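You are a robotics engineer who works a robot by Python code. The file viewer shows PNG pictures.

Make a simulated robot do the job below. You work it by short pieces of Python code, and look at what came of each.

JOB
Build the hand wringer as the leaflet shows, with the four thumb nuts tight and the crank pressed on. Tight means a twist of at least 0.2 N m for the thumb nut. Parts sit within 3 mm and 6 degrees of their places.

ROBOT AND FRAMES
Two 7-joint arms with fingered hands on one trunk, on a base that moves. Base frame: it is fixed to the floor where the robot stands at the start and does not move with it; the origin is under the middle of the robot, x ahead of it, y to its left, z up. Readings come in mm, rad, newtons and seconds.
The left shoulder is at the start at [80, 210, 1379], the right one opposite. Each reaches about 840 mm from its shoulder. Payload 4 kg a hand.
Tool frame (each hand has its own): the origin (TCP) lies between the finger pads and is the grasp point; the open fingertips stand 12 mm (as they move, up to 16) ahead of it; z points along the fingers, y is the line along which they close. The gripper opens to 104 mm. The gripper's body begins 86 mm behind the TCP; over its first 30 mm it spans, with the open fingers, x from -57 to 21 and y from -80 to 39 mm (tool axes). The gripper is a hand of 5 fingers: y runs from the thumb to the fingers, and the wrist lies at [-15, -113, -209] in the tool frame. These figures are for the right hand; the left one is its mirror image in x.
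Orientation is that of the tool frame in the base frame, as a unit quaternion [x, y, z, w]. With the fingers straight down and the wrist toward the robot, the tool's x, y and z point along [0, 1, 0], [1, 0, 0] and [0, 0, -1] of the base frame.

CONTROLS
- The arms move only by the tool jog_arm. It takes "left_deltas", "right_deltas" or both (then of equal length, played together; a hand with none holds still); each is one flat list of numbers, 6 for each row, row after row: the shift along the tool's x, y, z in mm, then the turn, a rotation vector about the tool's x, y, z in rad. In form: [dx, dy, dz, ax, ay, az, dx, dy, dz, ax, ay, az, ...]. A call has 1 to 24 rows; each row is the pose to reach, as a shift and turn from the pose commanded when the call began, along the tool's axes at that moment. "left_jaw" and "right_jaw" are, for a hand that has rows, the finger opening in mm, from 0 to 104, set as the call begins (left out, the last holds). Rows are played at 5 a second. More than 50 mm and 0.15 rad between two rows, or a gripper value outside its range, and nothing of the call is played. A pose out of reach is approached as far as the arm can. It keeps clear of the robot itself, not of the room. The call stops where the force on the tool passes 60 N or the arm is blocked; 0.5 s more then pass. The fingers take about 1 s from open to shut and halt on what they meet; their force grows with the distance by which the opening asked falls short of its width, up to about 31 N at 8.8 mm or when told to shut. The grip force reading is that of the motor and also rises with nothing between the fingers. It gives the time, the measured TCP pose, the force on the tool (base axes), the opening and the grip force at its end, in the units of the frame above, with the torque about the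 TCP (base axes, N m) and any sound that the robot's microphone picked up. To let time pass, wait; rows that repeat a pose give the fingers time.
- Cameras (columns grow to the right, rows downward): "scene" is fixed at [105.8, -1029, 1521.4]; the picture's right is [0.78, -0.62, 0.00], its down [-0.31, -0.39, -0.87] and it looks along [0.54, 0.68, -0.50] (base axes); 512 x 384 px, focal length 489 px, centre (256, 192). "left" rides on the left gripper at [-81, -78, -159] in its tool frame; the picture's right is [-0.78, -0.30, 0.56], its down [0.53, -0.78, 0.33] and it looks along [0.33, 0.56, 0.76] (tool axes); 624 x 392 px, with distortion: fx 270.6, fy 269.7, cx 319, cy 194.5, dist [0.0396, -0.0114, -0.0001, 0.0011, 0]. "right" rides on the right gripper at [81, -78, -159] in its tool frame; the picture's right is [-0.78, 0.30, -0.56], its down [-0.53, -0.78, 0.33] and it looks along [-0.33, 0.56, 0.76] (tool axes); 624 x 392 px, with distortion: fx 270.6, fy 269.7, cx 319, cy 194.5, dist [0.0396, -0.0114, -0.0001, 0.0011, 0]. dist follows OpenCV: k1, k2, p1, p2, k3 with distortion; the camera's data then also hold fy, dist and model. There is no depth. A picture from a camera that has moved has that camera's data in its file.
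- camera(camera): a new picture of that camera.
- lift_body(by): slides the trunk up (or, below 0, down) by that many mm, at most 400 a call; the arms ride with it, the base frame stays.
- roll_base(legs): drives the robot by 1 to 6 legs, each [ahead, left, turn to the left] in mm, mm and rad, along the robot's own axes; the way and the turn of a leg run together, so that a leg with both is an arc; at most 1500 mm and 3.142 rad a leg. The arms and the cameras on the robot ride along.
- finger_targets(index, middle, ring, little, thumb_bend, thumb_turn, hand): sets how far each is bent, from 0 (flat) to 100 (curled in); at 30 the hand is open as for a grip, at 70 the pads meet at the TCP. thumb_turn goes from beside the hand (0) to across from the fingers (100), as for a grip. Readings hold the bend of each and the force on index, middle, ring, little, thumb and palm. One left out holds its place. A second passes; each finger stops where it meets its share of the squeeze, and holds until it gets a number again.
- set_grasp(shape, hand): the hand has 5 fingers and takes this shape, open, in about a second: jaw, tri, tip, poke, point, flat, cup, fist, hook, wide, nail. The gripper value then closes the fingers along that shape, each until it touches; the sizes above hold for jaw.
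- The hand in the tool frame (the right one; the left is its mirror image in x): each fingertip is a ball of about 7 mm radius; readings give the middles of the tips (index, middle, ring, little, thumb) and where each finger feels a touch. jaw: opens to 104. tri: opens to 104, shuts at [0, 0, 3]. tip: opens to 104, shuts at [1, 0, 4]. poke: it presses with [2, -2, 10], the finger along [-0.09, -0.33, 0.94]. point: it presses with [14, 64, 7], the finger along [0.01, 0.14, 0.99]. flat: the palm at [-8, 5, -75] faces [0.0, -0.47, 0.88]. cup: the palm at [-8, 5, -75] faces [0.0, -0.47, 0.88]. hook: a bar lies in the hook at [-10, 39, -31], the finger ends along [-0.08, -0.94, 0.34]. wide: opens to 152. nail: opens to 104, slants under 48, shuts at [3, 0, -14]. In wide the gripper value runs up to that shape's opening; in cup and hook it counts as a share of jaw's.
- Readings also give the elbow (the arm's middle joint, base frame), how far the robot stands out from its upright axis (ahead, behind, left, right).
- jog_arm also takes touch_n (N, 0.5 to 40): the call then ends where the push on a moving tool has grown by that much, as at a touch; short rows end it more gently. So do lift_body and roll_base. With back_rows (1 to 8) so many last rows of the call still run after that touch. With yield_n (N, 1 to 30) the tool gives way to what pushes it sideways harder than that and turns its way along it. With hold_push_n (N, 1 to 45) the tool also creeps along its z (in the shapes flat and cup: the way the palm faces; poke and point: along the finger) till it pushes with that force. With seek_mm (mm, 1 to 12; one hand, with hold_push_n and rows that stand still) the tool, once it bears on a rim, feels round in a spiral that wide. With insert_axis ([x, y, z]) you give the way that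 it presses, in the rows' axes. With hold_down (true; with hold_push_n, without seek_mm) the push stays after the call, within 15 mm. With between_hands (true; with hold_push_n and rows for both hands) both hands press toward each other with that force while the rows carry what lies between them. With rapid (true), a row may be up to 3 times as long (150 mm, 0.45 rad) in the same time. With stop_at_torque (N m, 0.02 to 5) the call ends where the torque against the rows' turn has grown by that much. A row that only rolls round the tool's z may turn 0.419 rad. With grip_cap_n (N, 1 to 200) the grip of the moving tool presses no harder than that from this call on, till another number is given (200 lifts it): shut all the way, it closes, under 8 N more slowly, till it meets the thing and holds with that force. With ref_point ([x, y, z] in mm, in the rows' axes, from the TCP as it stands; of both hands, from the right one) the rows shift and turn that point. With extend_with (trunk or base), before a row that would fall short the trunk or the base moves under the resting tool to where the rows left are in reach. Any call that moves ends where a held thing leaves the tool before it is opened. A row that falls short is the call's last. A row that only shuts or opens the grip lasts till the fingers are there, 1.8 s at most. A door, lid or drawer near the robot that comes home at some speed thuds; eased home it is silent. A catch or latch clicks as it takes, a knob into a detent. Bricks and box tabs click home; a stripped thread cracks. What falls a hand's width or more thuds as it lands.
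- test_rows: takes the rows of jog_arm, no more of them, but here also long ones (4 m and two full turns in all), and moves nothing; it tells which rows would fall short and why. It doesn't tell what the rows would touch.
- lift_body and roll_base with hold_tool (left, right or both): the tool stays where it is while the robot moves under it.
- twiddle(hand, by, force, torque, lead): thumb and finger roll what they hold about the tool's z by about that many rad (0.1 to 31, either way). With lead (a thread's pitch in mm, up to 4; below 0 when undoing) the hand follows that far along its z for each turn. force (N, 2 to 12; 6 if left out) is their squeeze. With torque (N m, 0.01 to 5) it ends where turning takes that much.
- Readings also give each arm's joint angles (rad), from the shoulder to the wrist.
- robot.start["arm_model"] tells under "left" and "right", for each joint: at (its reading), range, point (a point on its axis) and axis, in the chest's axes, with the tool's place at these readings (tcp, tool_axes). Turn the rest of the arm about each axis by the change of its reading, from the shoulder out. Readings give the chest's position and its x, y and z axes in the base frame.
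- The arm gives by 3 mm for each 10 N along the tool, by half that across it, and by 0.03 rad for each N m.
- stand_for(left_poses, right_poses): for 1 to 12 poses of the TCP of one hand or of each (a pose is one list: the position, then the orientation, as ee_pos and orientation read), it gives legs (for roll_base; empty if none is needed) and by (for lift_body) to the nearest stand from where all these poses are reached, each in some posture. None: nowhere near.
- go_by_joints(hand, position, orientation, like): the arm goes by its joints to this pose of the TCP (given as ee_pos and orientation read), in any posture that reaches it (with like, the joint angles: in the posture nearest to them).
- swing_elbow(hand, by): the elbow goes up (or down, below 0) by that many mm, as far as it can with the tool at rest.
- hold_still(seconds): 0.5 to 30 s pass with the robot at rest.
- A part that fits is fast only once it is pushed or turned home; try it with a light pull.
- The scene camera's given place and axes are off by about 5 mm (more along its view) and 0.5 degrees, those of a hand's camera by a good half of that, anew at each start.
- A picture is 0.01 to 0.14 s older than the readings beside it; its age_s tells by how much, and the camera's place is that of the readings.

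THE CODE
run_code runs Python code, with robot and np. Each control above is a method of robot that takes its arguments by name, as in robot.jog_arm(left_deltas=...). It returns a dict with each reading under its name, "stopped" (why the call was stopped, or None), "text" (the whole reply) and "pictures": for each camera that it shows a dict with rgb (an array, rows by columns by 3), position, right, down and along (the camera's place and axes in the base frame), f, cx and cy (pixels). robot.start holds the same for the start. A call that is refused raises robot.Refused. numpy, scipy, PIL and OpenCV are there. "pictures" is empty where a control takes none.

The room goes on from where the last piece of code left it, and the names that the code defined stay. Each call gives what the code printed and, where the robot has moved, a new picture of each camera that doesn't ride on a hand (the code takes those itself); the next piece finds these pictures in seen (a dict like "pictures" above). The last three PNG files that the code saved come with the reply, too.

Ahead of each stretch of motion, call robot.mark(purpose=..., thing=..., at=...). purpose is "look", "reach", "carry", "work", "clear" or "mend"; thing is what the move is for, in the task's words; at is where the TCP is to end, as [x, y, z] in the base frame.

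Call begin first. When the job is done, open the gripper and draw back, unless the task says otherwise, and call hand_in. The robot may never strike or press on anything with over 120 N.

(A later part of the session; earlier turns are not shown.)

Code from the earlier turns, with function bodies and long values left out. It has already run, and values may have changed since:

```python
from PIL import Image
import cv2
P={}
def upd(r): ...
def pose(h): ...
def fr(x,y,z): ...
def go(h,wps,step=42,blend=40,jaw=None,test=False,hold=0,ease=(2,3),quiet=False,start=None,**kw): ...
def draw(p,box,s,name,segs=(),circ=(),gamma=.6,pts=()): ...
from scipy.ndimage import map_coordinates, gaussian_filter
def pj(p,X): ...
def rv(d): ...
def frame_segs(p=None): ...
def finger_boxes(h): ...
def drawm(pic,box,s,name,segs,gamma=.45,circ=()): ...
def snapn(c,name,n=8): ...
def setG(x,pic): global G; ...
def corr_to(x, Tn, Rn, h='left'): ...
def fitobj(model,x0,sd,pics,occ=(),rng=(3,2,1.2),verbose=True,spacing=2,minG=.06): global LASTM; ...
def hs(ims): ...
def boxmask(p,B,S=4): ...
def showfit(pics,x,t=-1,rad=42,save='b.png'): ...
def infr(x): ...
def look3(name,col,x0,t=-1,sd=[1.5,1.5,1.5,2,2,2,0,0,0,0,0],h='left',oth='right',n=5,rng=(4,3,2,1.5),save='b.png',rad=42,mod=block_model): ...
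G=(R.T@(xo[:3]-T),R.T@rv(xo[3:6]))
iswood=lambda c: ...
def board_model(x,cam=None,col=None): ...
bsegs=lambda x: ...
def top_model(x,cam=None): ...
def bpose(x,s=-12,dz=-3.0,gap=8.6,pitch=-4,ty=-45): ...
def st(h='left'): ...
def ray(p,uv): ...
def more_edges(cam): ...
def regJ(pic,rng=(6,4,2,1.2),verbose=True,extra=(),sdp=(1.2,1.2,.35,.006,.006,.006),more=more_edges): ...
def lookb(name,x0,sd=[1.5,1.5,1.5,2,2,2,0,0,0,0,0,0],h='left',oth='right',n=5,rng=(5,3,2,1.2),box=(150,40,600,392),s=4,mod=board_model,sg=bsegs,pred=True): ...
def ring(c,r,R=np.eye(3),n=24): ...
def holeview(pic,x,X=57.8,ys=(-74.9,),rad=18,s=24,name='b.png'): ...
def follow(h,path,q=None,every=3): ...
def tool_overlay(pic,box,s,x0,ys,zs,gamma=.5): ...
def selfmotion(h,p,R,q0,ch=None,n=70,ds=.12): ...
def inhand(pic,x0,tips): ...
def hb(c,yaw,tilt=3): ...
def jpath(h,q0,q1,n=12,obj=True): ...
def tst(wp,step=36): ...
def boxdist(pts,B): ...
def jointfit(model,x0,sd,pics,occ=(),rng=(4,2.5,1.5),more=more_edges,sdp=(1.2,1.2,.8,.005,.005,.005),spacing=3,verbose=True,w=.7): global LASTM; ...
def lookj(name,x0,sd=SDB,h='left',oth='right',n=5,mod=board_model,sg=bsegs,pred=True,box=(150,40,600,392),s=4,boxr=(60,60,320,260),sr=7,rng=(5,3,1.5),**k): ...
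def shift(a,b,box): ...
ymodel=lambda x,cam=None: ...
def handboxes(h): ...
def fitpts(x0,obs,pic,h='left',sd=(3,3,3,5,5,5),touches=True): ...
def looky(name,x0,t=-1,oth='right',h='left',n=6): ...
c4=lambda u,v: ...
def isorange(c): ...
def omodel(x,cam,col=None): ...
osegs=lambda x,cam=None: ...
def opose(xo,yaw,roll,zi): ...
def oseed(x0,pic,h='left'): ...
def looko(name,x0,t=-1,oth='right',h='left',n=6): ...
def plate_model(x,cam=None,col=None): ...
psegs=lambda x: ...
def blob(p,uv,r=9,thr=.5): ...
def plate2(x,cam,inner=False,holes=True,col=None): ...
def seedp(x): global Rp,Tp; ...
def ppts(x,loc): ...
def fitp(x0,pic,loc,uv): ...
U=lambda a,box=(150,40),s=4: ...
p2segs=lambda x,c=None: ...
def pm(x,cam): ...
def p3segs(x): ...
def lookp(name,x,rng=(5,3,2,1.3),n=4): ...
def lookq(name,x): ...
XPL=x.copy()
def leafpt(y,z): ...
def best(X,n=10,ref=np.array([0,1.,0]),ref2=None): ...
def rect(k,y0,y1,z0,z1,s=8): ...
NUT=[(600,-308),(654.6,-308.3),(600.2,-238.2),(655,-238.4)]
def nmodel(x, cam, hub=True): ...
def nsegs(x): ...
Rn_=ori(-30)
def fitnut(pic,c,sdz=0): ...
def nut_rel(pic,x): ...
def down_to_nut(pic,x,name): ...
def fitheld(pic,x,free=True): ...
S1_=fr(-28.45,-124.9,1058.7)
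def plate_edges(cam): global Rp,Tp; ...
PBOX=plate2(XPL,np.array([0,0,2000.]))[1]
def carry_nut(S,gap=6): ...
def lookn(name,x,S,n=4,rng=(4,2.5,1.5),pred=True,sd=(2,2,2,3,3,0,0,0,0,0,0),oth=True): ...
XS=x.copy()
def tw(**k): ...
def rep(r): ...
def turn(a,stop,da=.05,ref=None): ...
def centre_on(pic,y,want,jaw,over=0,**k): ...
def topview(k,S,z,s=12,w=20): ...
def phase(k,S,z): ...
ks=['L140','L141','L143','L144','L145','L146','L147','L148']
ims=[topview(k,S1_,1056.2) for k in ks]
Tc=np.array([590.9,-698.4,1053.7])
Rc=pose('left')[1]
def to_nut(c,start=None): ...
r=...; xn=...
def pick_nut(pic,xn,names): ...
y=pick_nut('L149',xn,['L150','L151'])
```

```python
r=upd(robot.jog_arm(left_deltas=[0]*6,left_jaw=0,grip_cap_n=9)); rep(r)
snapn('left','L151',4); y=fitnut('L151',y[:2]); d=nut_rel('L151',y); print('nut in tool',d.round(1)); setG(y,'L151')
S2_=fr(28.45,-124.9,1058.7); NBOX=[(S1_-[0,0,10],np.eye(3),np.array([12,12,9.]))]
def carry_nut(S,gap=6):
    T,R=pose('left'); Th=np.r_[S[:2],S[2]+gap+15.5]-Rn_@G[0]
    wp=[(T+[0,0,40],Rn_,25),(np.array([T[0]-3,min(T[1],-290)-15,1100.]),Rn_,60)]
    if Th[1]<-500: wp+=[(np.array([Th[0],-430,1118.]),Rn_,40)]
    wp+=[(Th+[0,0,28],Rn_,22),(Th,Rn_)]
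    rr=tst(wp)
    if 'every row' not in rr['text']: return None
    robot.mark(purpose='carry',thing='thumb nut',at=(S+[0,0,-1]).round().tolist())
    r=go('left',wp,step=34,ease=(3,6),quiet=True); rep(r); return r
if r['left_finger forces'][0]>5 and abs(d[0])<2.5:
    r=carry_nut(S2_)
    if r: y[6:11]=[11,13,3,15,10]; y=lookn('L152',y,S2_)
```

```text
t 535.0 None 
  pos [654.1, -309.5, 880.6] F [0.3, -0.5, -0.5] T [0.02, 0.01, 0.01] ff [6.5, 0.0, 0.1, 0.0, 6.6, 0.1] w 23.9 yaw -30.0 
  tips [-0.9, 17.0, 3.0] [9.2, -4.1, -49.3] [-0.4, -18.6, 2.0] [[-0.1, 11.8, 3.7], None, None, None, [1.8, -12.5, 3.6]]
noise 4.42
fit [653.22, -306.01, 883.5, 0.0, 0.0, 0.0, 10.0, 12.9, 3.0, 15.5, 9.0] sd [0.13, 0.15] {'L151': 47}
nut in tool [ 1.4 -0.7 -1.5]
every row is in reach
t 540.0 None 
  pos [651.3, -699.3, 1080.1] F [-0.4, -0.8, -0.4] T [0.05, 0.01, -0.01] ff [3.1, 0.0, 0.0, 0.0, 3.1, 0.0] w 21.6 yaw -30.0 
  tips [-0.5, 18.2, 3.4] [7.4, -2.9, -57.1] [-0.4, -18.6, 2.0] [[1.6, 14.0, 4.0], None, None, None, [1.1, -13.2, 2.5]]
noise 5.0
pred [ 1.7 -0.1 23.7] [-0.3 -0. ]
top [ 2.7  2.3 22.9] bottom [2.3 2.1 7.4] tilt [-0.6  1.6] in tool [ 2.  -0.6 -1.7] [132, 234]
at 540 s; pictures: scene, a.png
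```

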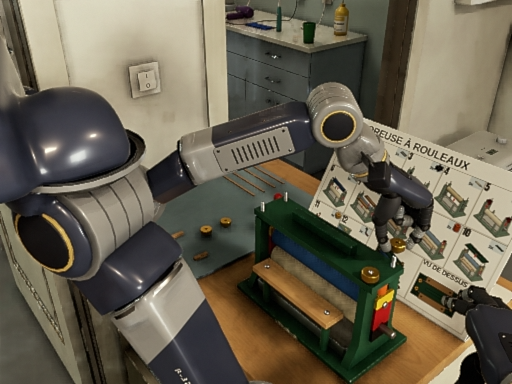

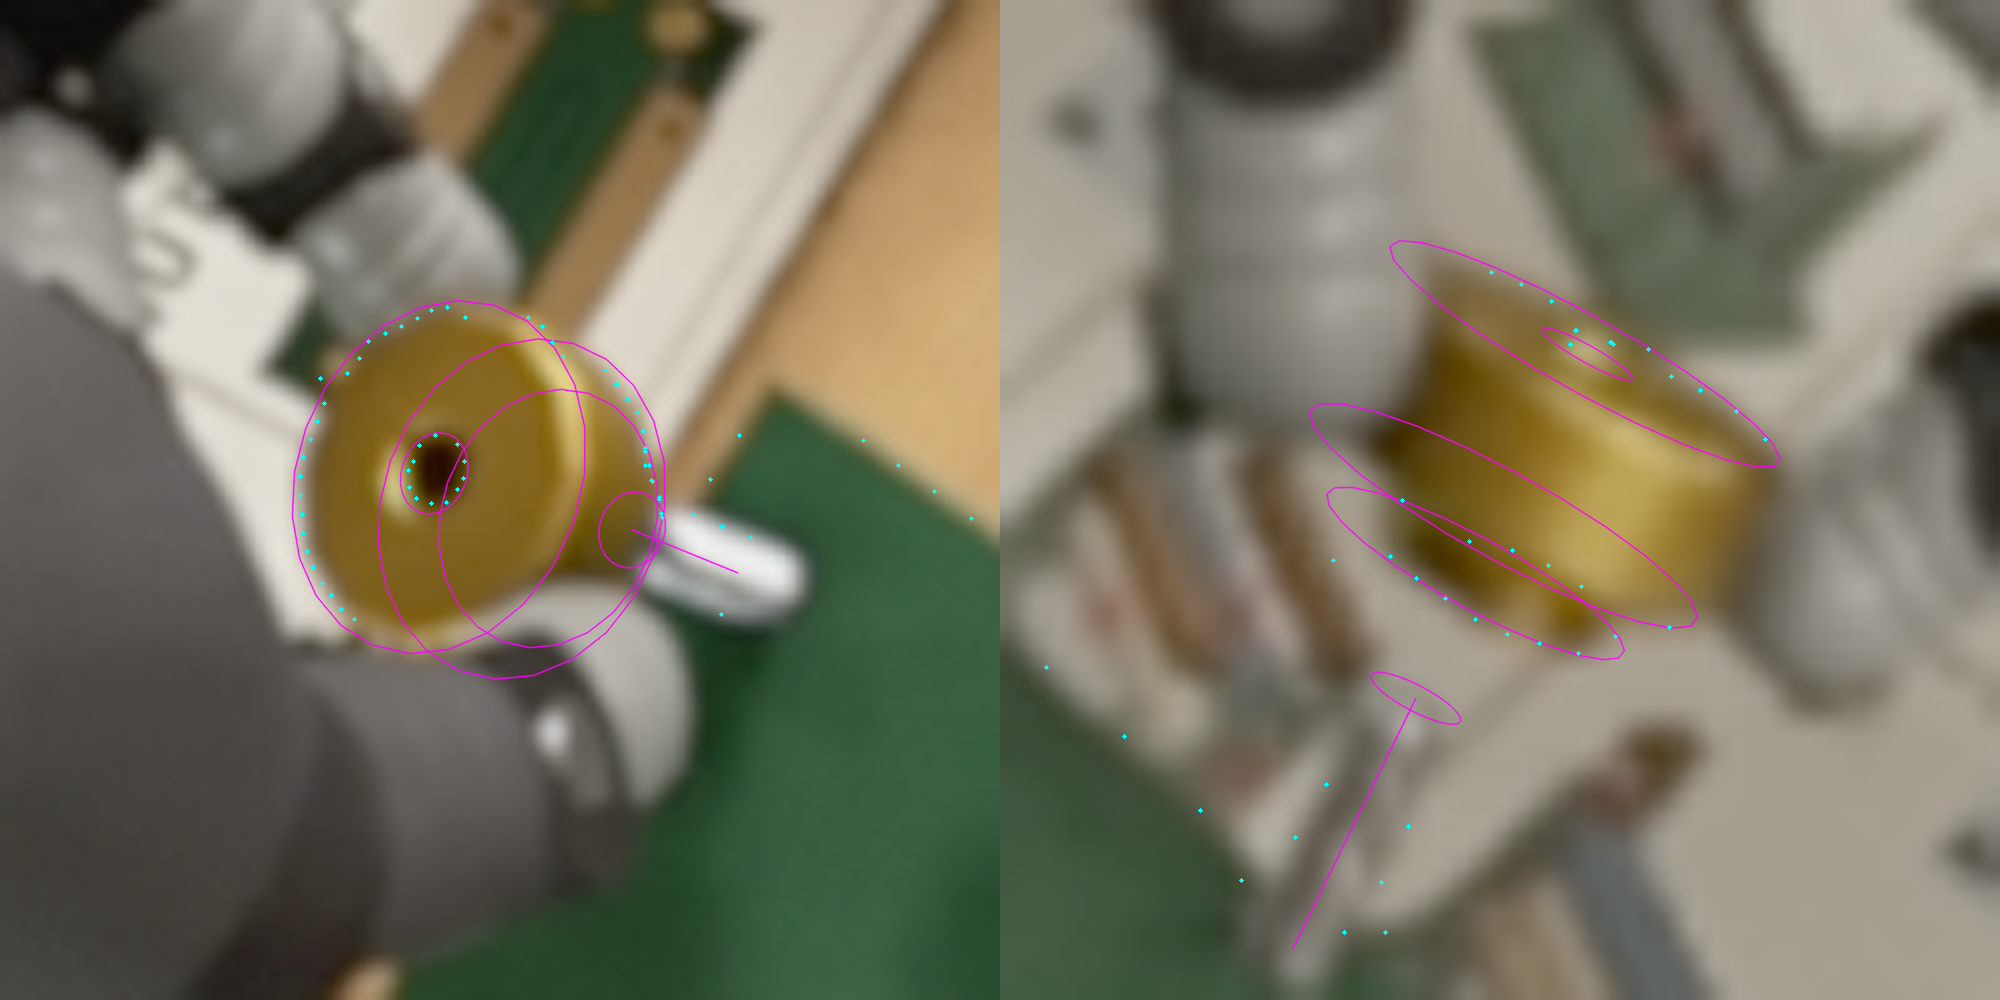

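```python
def nbot(y): return y[:3]-rv(y[3:6])[:,2]*15.5
def align_nut(pic,y,S,name,gap=3.5):
    setG(y,pic); T,R=pose('left'); d=S+[0,0,gap]-(nbot(y)*.7+y[:3]*.3-[0,0,15.5*.3])
    r=go('left',[(T+d,R)],step=2.5,ease=(0,1),quiet=True,touch_n=2.5); rep(r); return lookn(name,y,S)
y=align_nut('L152',y,S2_,'L153')
```

```text
t 540.9 None 
  pos [648.5, -702.5, 1074.8] F [-0.4, -0.7, -0.7] T [0.01, -0.04, -0.03] ff [3.1, 0.1, 0.1, 0.0, 3.2, 0.0] w 21.5 yaw -30.0 
  tips [-0.5, 18.2, 3.4] [7.4, -2.9, -57.1] [-0.4, -18.6, 2.0] [[0.8, 13.4, 4.0], None, None, None, [0.7, -12.9, 3.5]]
noise 6.52
pred [-0.1 -1.4 19.3] [-0.6  1.7]
top [-0.2 -1.8 19.9] bottom [-0.1 -2.   4.4] tilt [-1.  -0.4] in tool [ 2.  -0.6 -1.3] [134, 232]
at 541 s; pictures: scene, a.png
```

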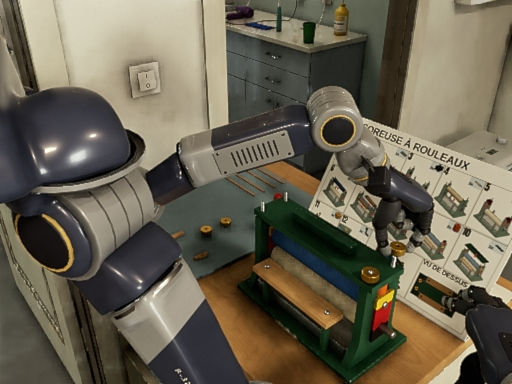

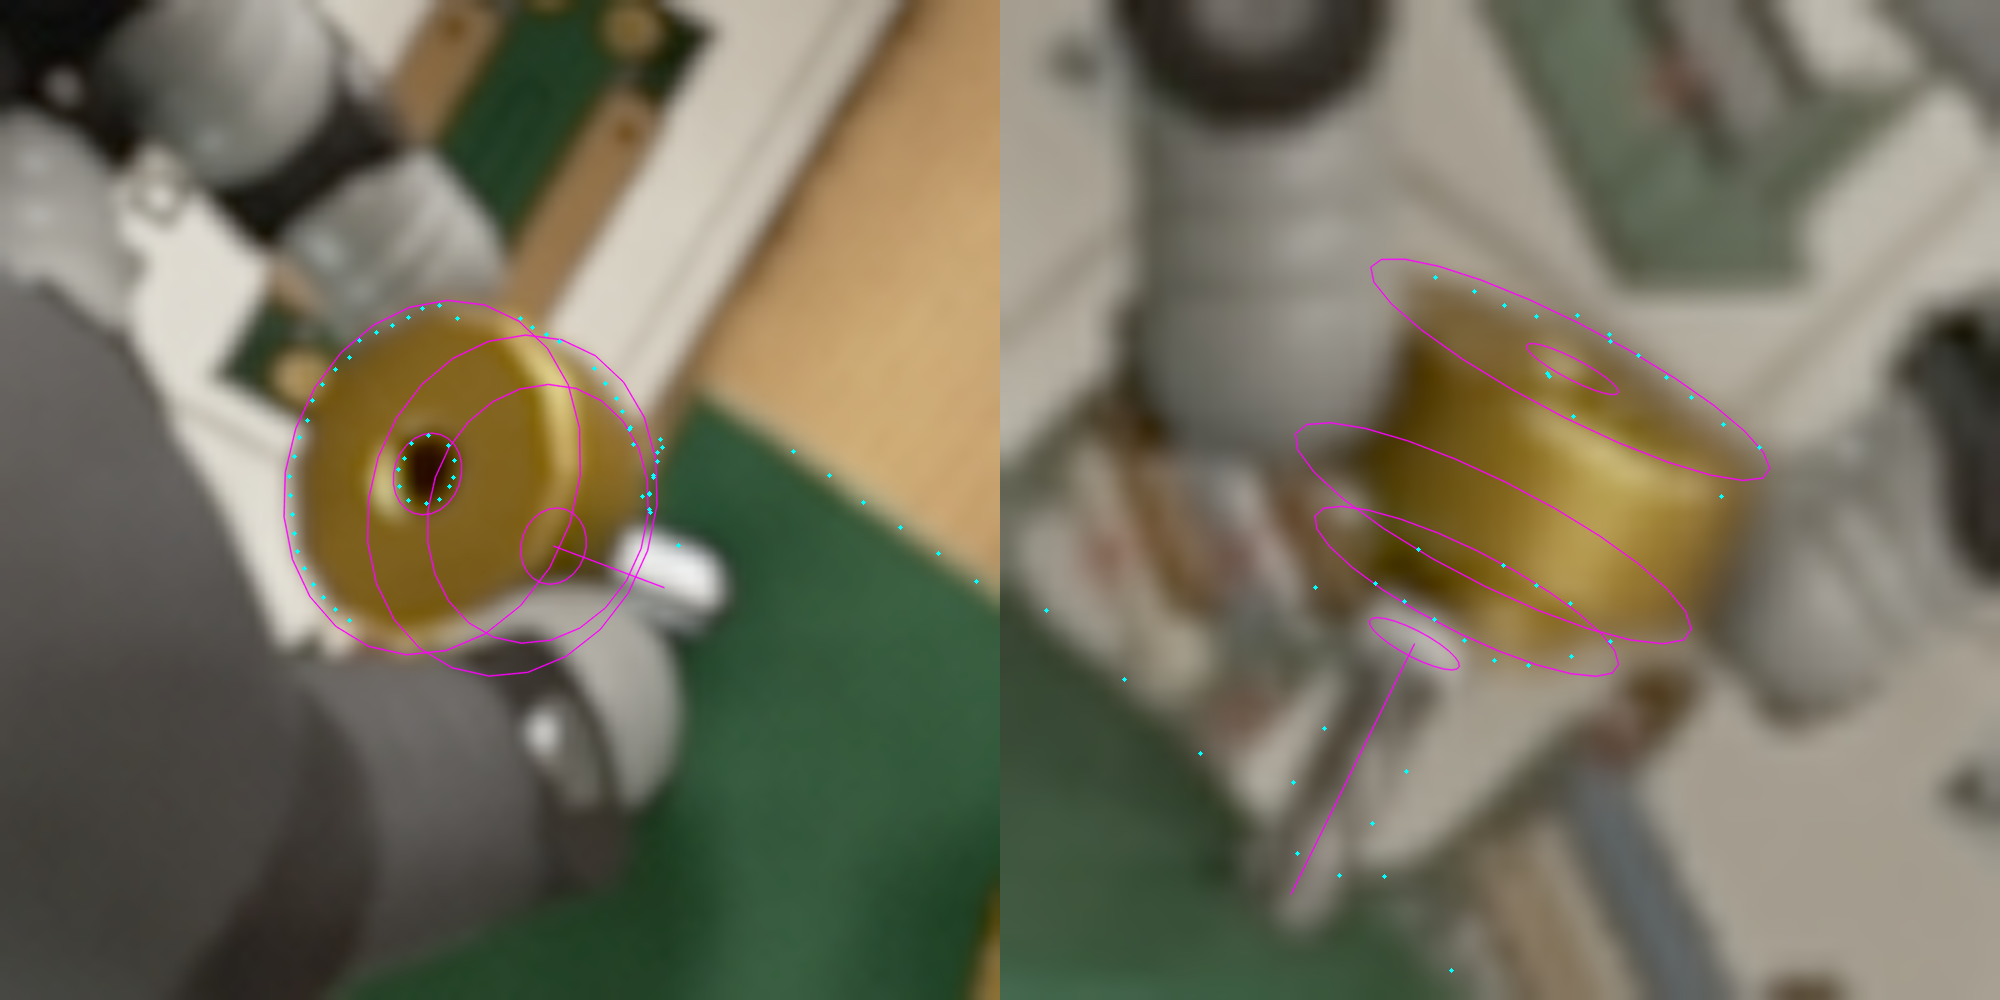

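```python
def drop_nut(pic,y,S,name):
    setG(y,pic); T,R=pose('left'); b=nbot(y)*.7+y[:3]*.3-[0,0,15.5*.3]; d=S-b
    r=go('left',[(T+d*[1,1,0]+[0,0,min(0,d[2]+3)],R,.5),(T+d+[0,0,-17.5],R)],step=2.5,ease=(1,1),quiet=True,touch_n=2.2,grip_cap_n=11); rep(r); return lookn(name,y,S)
y=drop_nut('L153',y,S2_,'L154')
```

```text
t 542.4 stopped in row 5 (left hand): the force on the tool changed by as much as was asked; the commanded pose now lies on the row's line, as far along as the tool got 
  pos [648.1, -699.5, 1072.3] F [-1.6, -0.4, -0.4] T [-0.01, 0.02, -0.02] ff [5.9, 0.0, 0.0, 0.0, 5.9, 0.0] w 20.4 yaw -30.0 
  tips [-0.3, 15.7, 3.7] [7.4, -1.9, -57.5] [-0.2, -17.9, 3.0] [[1.1, 12.1, 4.6], None, None, None, [0.8, -12.9, 2.7]]
noise 6.94
noise 4.61
pred [-1.1  0.3 15.7] [-0.9 -0.5]
top [ 1.2  3.2 15.6] bottom [-0.4  1.7  0.3] tilt [-5.5  6.1] in tool [ 4.9 -0.4 -1.1] [121, 229]
at 542 s; pictures: scene, a.png
```

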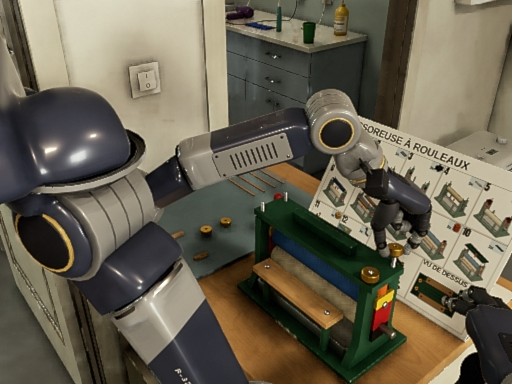

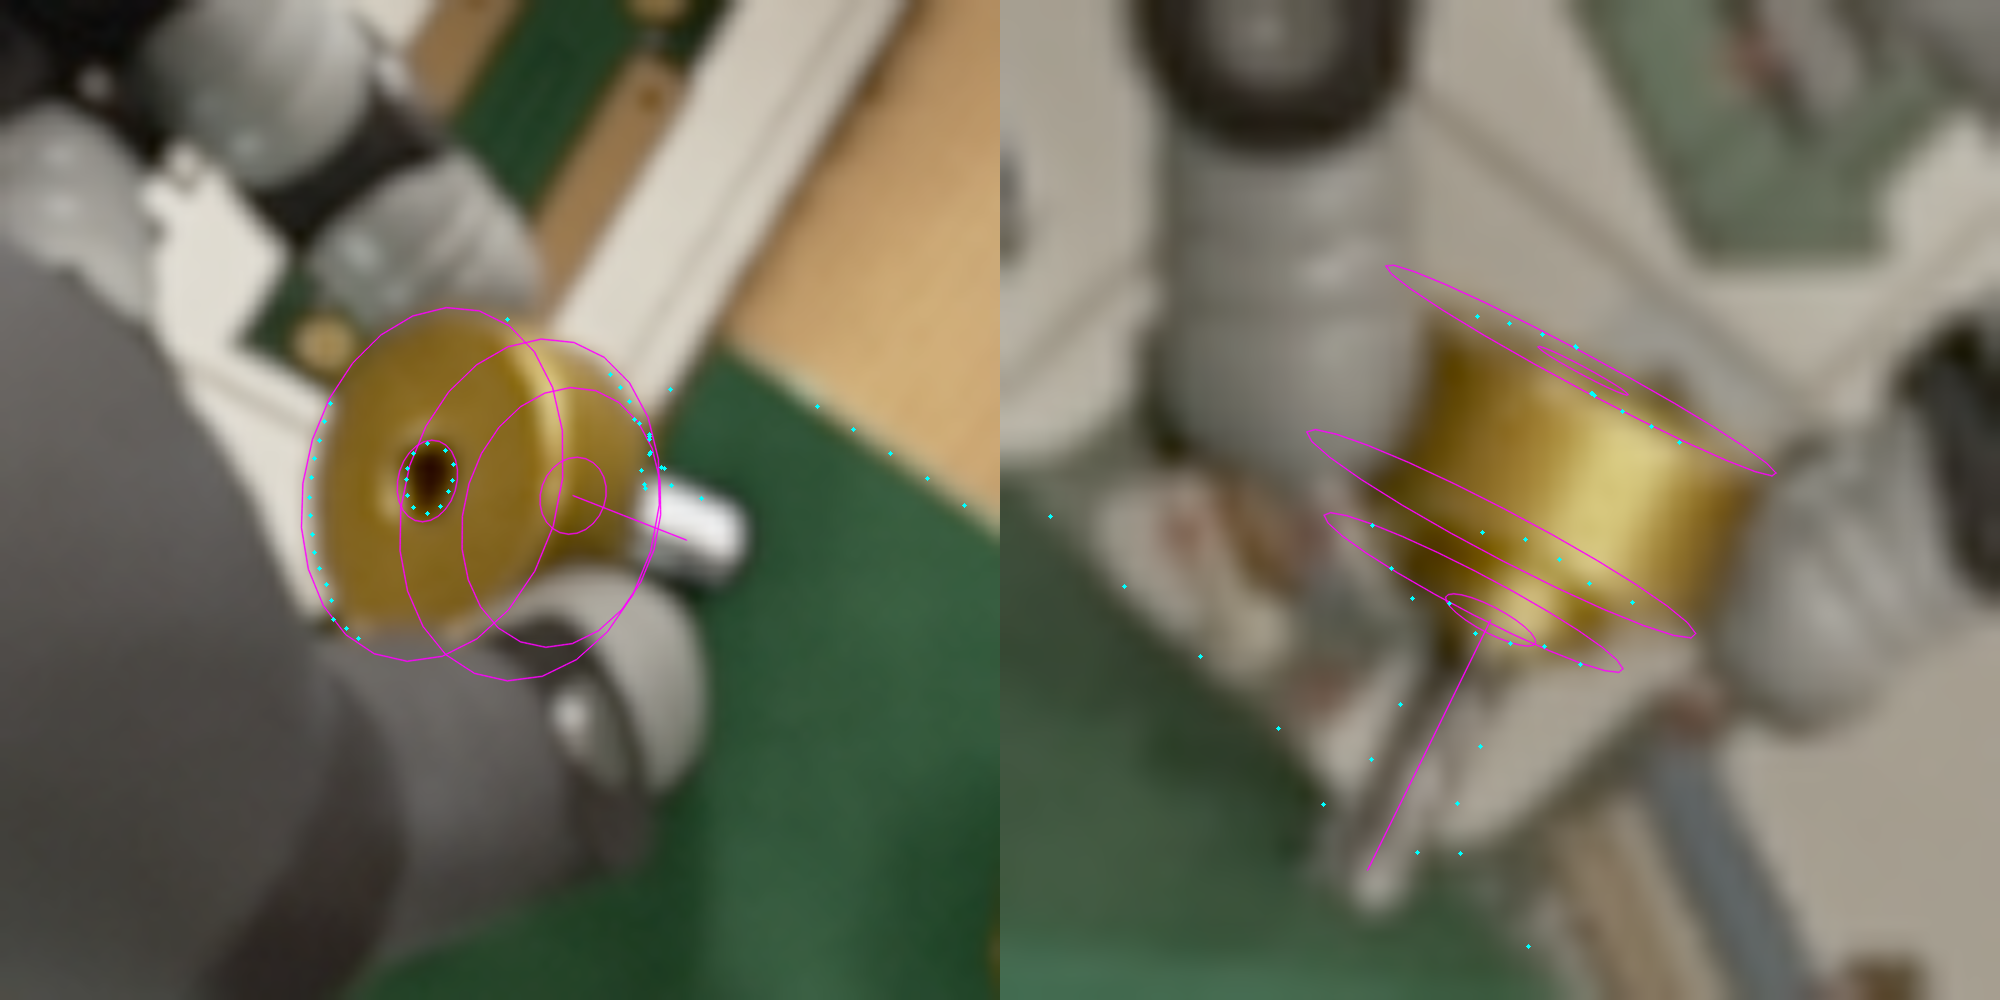

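```python
def nut_dims():
    # joint fit of the nut's sizes on clean pictures of the first nut
    x=np.r_[S1_+[0,0,-2.3],0,0,0,11,12.9,3,15.8,8]
    return fitobj(nmodel,x,[.3,.3,.5,0,0,0,1,.5,0,1,1.5],['L143','L144','L143r','L144r','L140r'],occ=PBOX,rng=(2,1.3),spacing=1.2)
nd=nut_dims()
def refit(pic,y,S,sd=(2,2,2,10,10,0,0,0,0,0,0)):
    x=y.copy(); x[6:11]=ND; pics=[pic,pic+'r']
    x=fitobj(nmodel,x,sd,pics,occ=finger_boxes('left')[::4],rng=(3,2,1.3),spacing=1.2)
    print('top',(x[:3]-S).round(1),'bottom',(nbot(x)-S).round(1),'tilt',x[3:5].round(1),'in tool',nut_rel(pic,x).round(1)); ims=[]
    for i,w,s in((pic,33,15),(pic+'r',25,20)):
        u=pj(P[i],x[:3]-[0,0,10]).round().astype(int); ims.append(cv2.resize(drawm(i,(u[0]-w,u[1]-w,u[0]+w,u[1]+w),s,None,nsegs(x)+[[S,S-[0,0,18]],ring(S,3,np.eye(3))],gamma=.6),(1000,1000)))
    Image.fromarray(np.hstack(ims)).save('a.png'); return x
ND=[10.5,12.7,2.9,15.5,8]
y0=y.copy(); y0[3:5]=[-10,7]; y2=refit('L154',y0,S2_)
```

```text
fit [591.36, -698.65, 1056.67, 0.0, 0.0, 0.0, 11.54, 13.06, 3.0, 12.76, 11.73] sd [0.08, 0.07, 0.11, 0.15, 0.05, 0.22, 0.15] {'L143': 107, 'L144': 110, 'L143r': 66, 'L144r': 66, 'L140r': 65}
fit [649.62, -695.88, 1074.28, -6.88, 4.95, 0.26, 10.5, 12.7, 2.9, 15.5, 8.0] sd [0.26, 0.15, 0.23, 1.12, 1.28] {'L154': 55, 'L154r': 28}
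top [ 1.4  3.1 15.6] bottom [0.1 1.2 0.3] tilt [-6.9  5. ] in tool [ 4.9 -0.2 -1. ]
at 542 s; pictures: a.png
```

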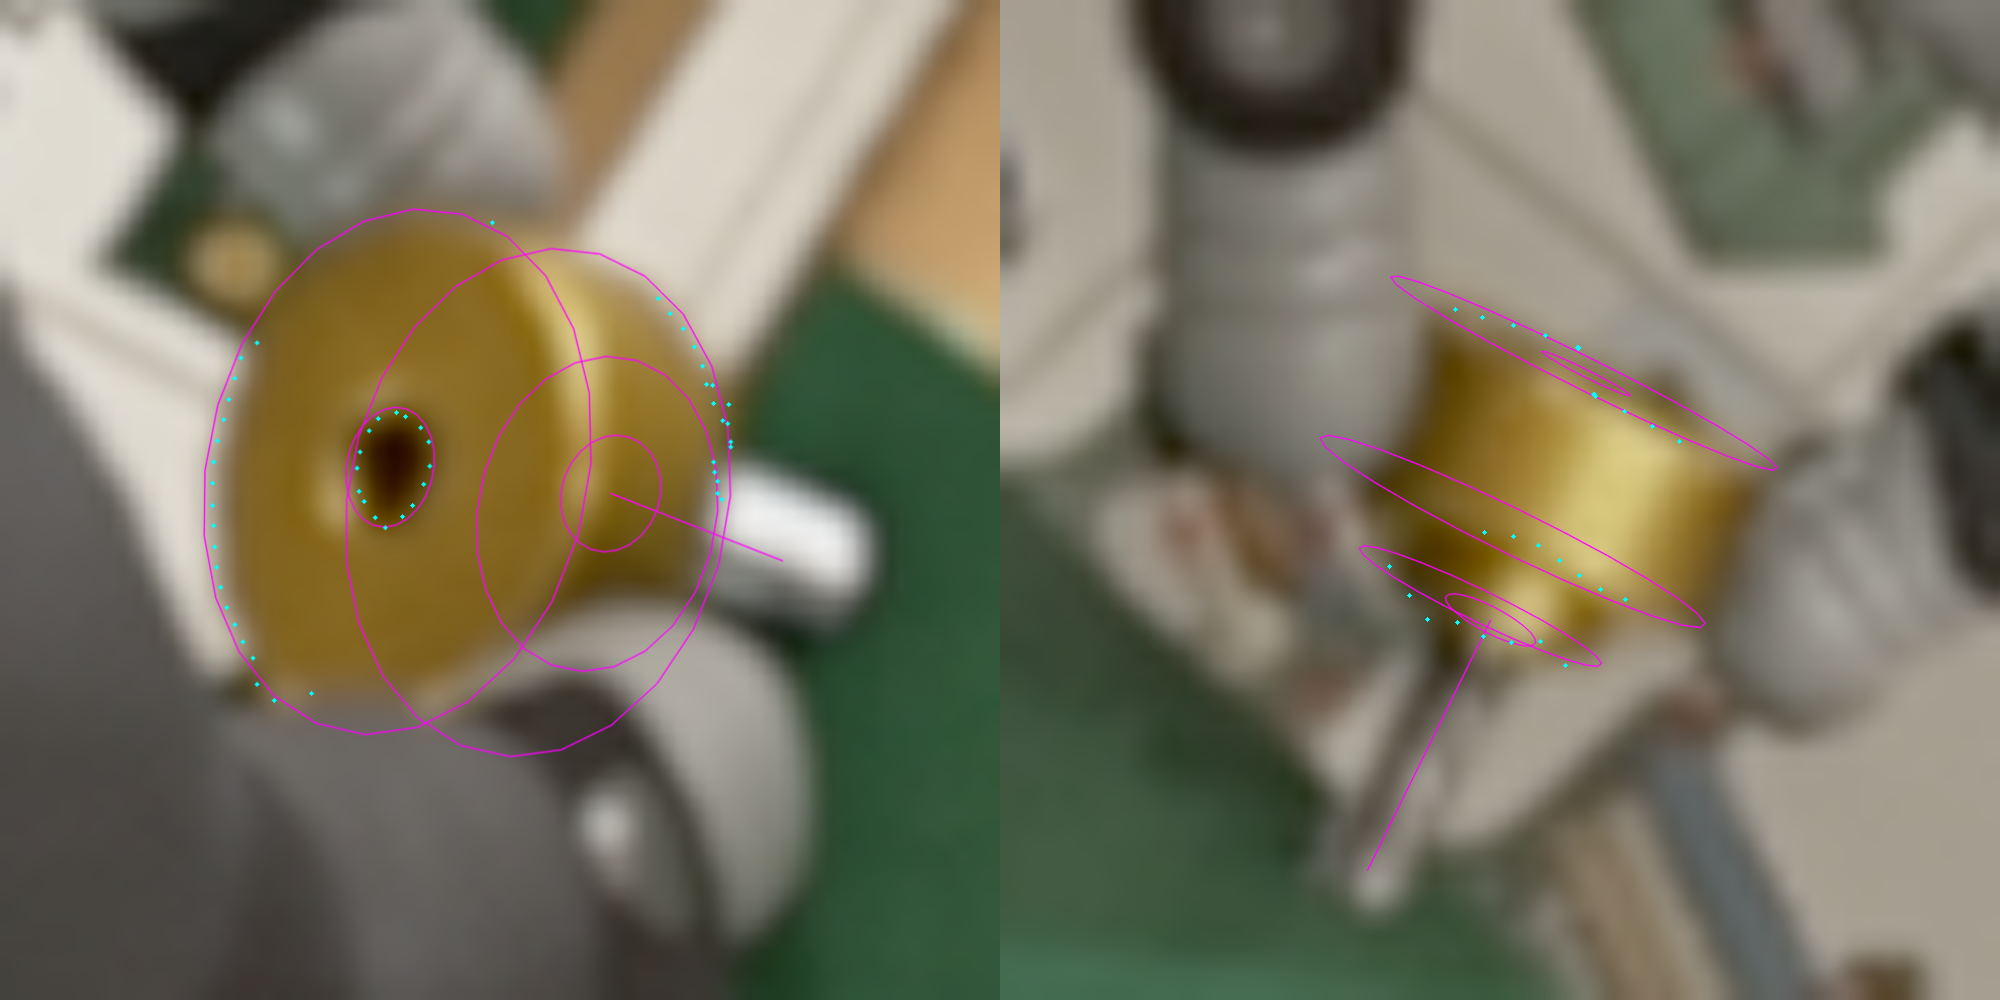

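```python
robot.mark(purpose='mend',thing='thumb nut',at=(S2_+[0,0,-1]).round().tolist())
y=y2.copy(); y[5]=0; setG(y,'L154'); T,R=pose('left')
Th,Rh=corr_to(y,S2_+[0,0,15.5+2.2],np.eye(3)); print((Th-T).round(1))
r=go('left',[(T+[0,0,1.8],R,.5),(Th,Rh)],step=3,ease=(0,1),quiet=True); rep(r)
y=lookn('L155',y,S2_,sd=(2,2,2,6,6,0,0,0,0,0,0))
```

```text
[-1.2 -2.8  1.6]
t 543.7 None 
  pos [647.0, -702.9, 1075.0] F [1.0, -0.8, -0.2] T [-0.02, -0.05, -0.01] ff [4.7, 0.1, 0.0, 0.0, 4.6, 0.1] w 21.5 yaw -30.0 
  tips [-0.4, 16.7, 4.2] [7.2, -1.7, -56.9] [-0.2, -17.9, 3.0] [[1.1, 12.6, 3.9], None, None, None, [1.3, -13.2, 3.2]]
pred [ 0.9  1.7 17.1] [ 0.  -0.1]
top [-0.9 -1.  19.2] bottom [-0.8 -0.7  3.7] tilt [ 1.3 -0.2] in tool [ 3.6 -1.3 -3.3] [147, 226]
at 544 s; pictures: scene, a.png
```

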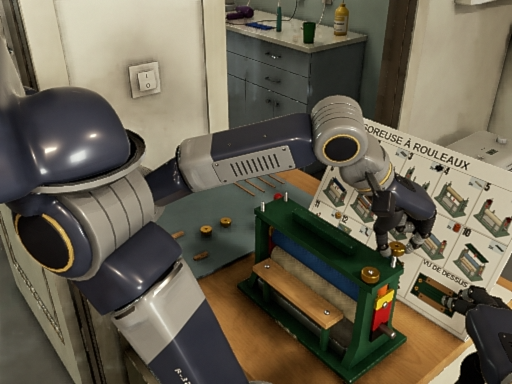

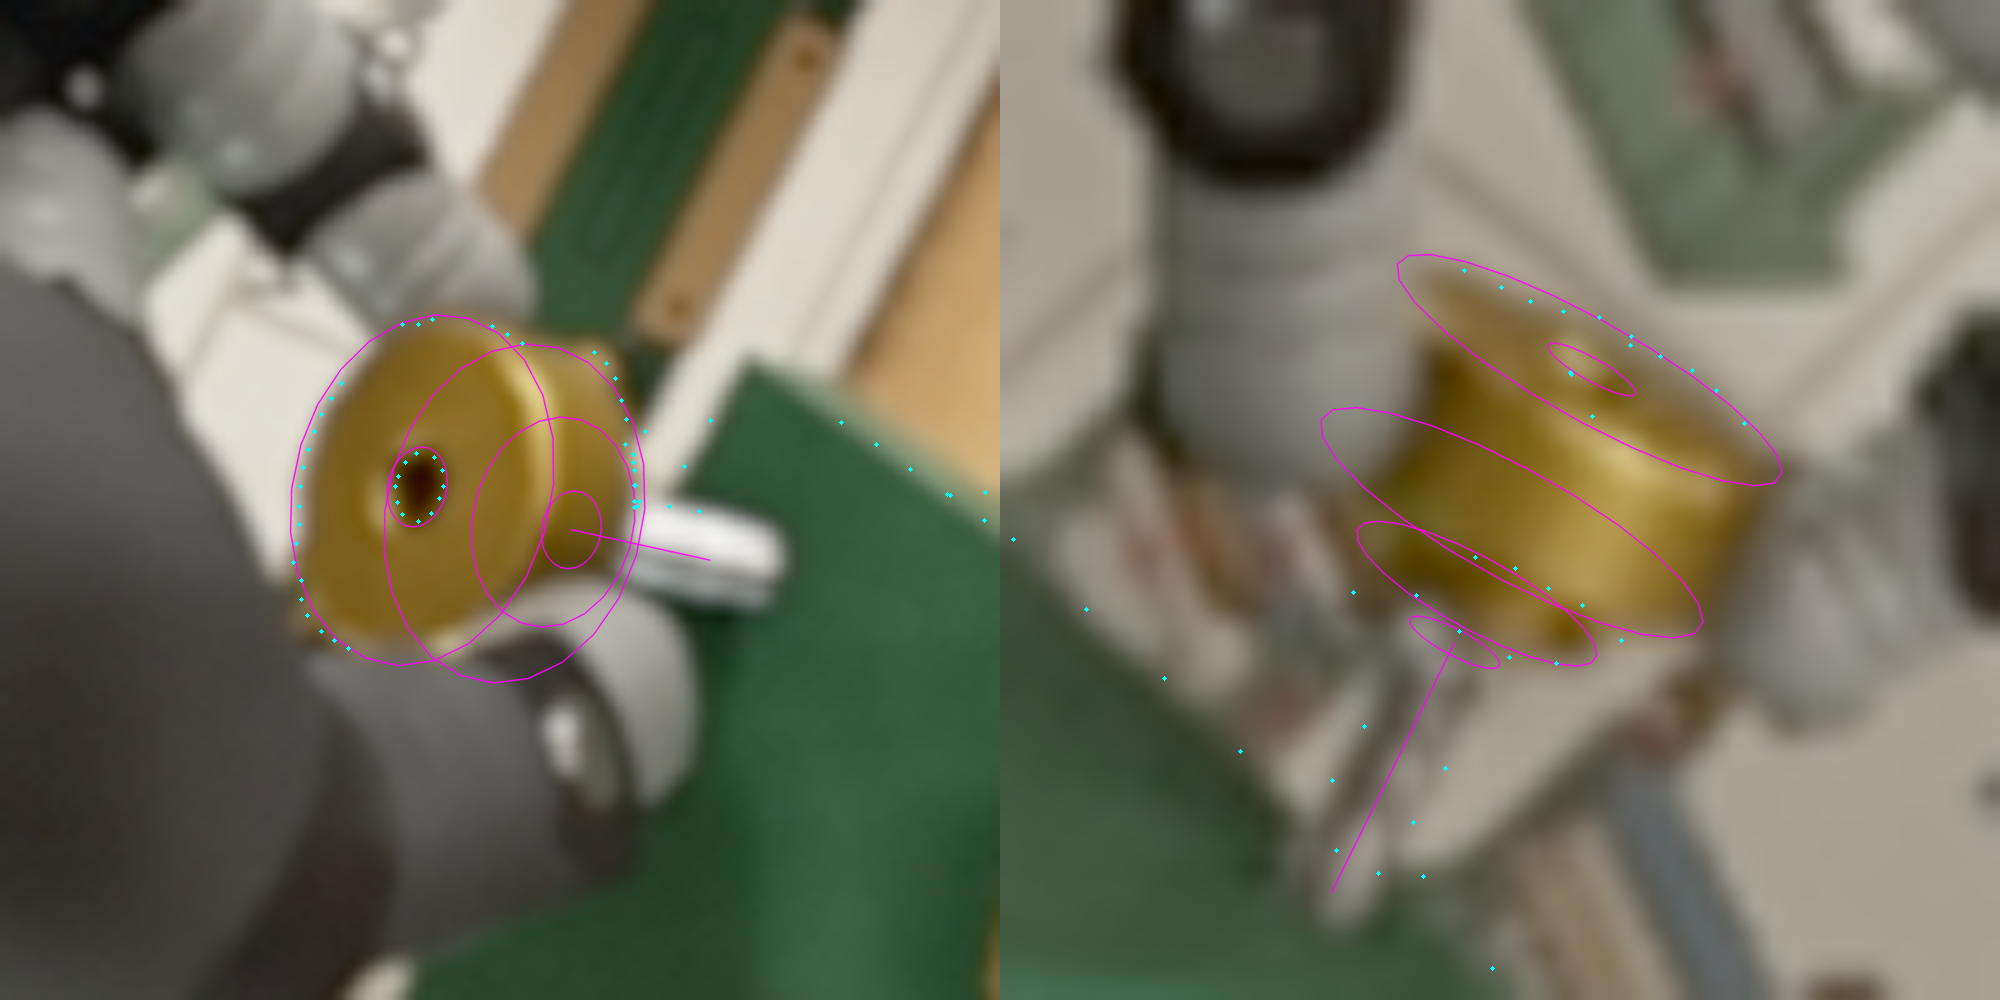

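```python
robot.mark(purpose='carry',thing='thumb nut',at=(S2_+[0,0,-1]).round().tolist())
setG(y,'L155'); T,R=pose('left')
r=go('left',[(T+[0.3,0.2,-1],R,.3),(T+[0.3,0.2,-21],R)],step=2.2,ease=(1,1),quiet=True,touch_n=2.2); rep(r)
y=lookn('L156',y,S2_,sd=(2,2,2,6,6,0,0,0,0,0,0))
```

```text
t 545.7 stopped in row 8 (left hand): the force on the tool changed by as much as was asked; the commanded pose now lies on the row's line, as far along as the tool got 
  pos [648.0, -704.0, 1063.0] F [-1.5, 0.5, -0.5] T [0.02, 0.02, 0.03] ff [4.1, 0.0, 0.1, 0.0, 5.6, 0.1] w 21.4 yaw -30.0 
  tips [0.1, 16.1, 4.0] [7.2, -1.7, -56.9] [-0.4, -19.1, 2.4] [[0.6, 12.4, 4.0], None, None, None, [1.1, -12.9, 3.1]]
noise 3.7
pred [-0.8 -2.5  9.5] [ 1.3 -0.2]
top [-2.  -3.1  7.9] bottom [-2.4 -3.3 -7.6] tilt [-1.1  1.4] in tool [ 3.4 -2.  -3.2] [153, 229]
at 546 s; pictures: scene, a.png
```

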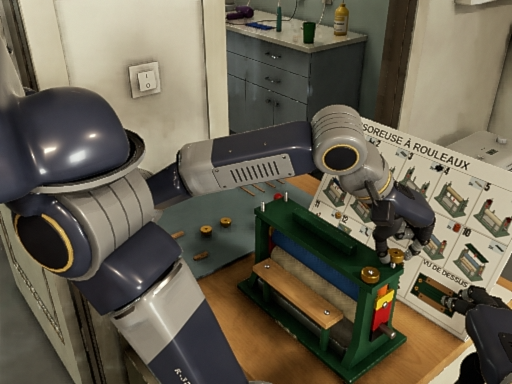

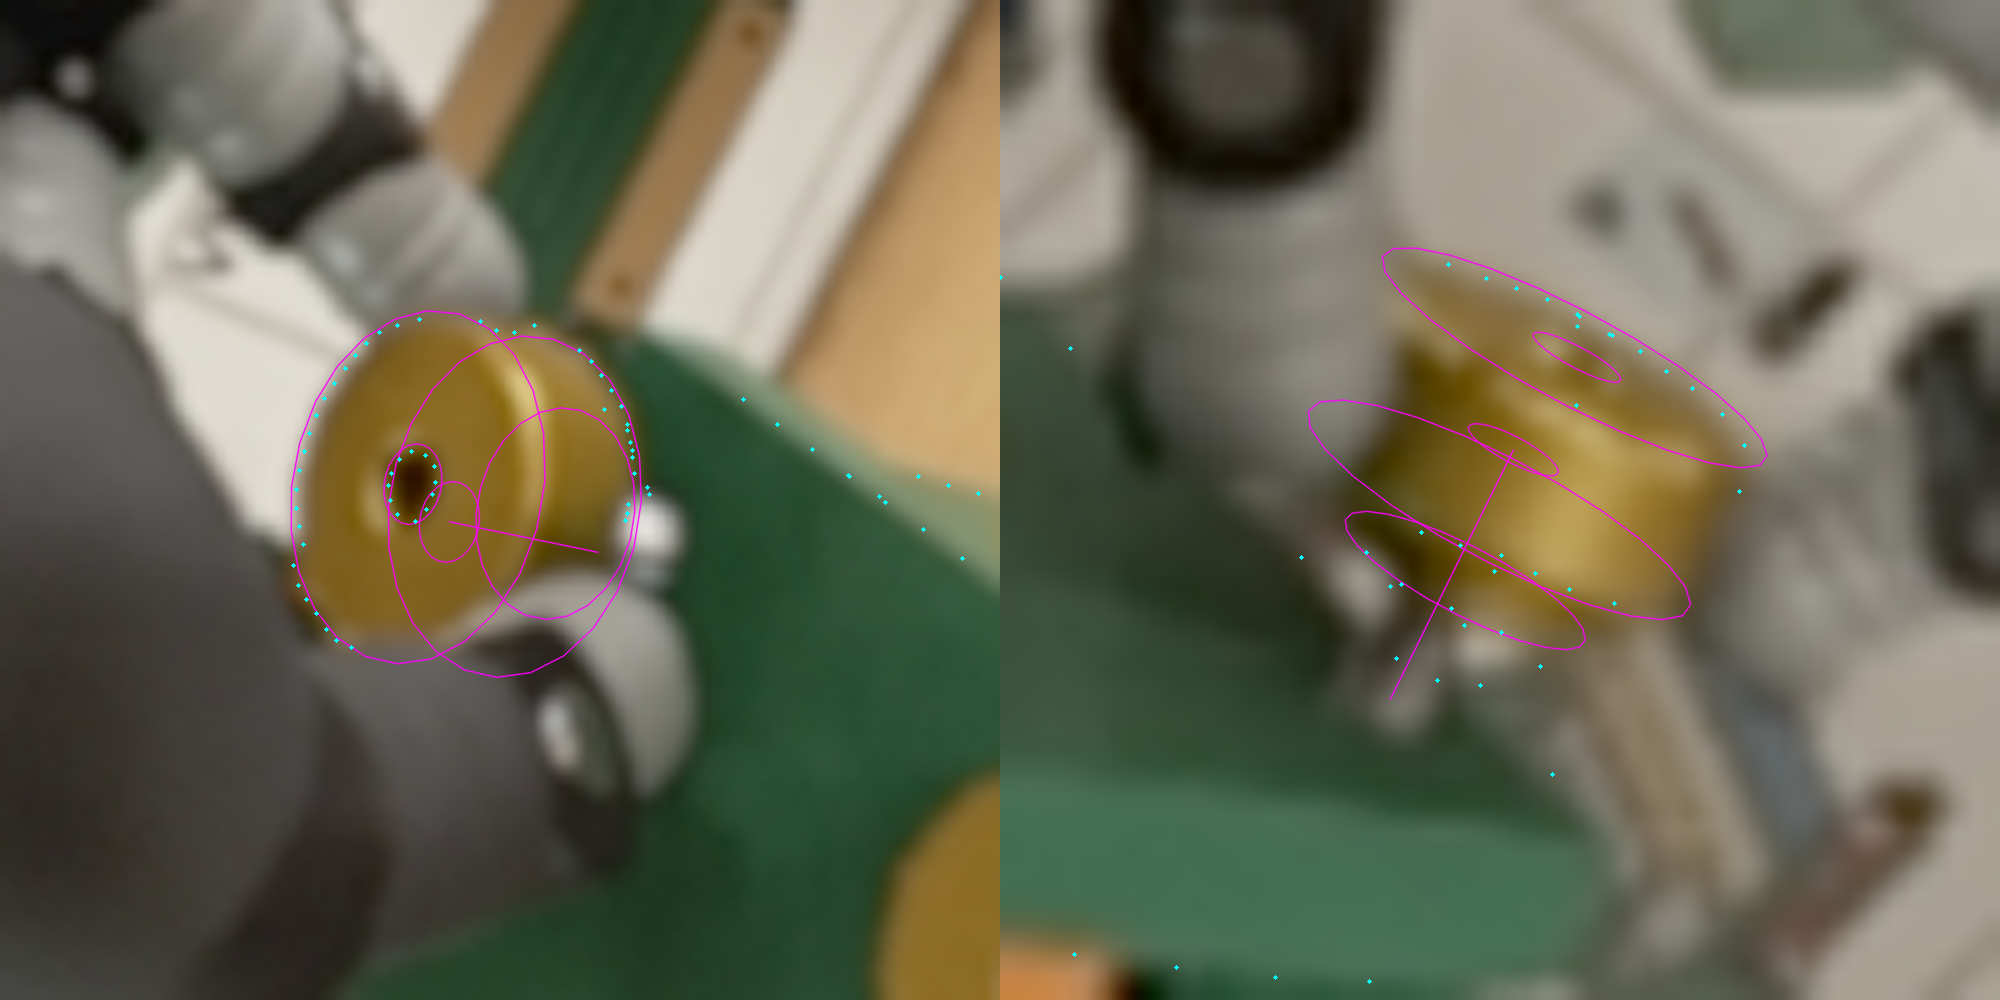

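```python
setG(y,'L156'); T,R=pose('left')
r=go('left',[(T+[-0.6,0.3,-10],R)],step=2,ease=(0,0),quiet=True,touch_n=3); rep(r)
XS[6:11]=[11.3,13.05,2.95,15,9.5]
y=lookn('L157',np.r_[y[:6],XS[6:11]],S2_,sd=(2,2,2,6,6,0,0,0,0,0,0))
drawm('L157',(150,40,624,392),4,'b.png',p3segs(XPL)+frame_segs(),gamma=.6);
```

```text
t 547.6 stopped in row 6 (left hand): the force on the tool changed by as much as was asked; the commanded pose now lies on the row's line, as far along as the tool got 
  pos [646.9, -703.1, 1057.0] F [-0.6, -1.1, 0.8] T [0.0, -0.04, -0.03] ff [9.6, 0.0, 0.0, 0.1, 9.4, 0.0] w 19.2 yaw -30.0 
  tips [0.1, 16.1, 4.0] [7.8, -1.9, -57.3] [-1.3, -17.5, 2.5] [[1.9, 12.0, 4.0], None, None, None, [0.9, -13.4, 2.3]]
noise 8.88
pred [-3.1 -1.9  1.1] [-1.   1.3]
top [-2.1 -0.8  1.7] bottom [ -2.4  -0.6 -13.8] tilt [0.9 1.2] in tool [ 4.  -1.3 -2.7] [152, 220]
at 548 s; pictures: scene, a.png, b.png
```

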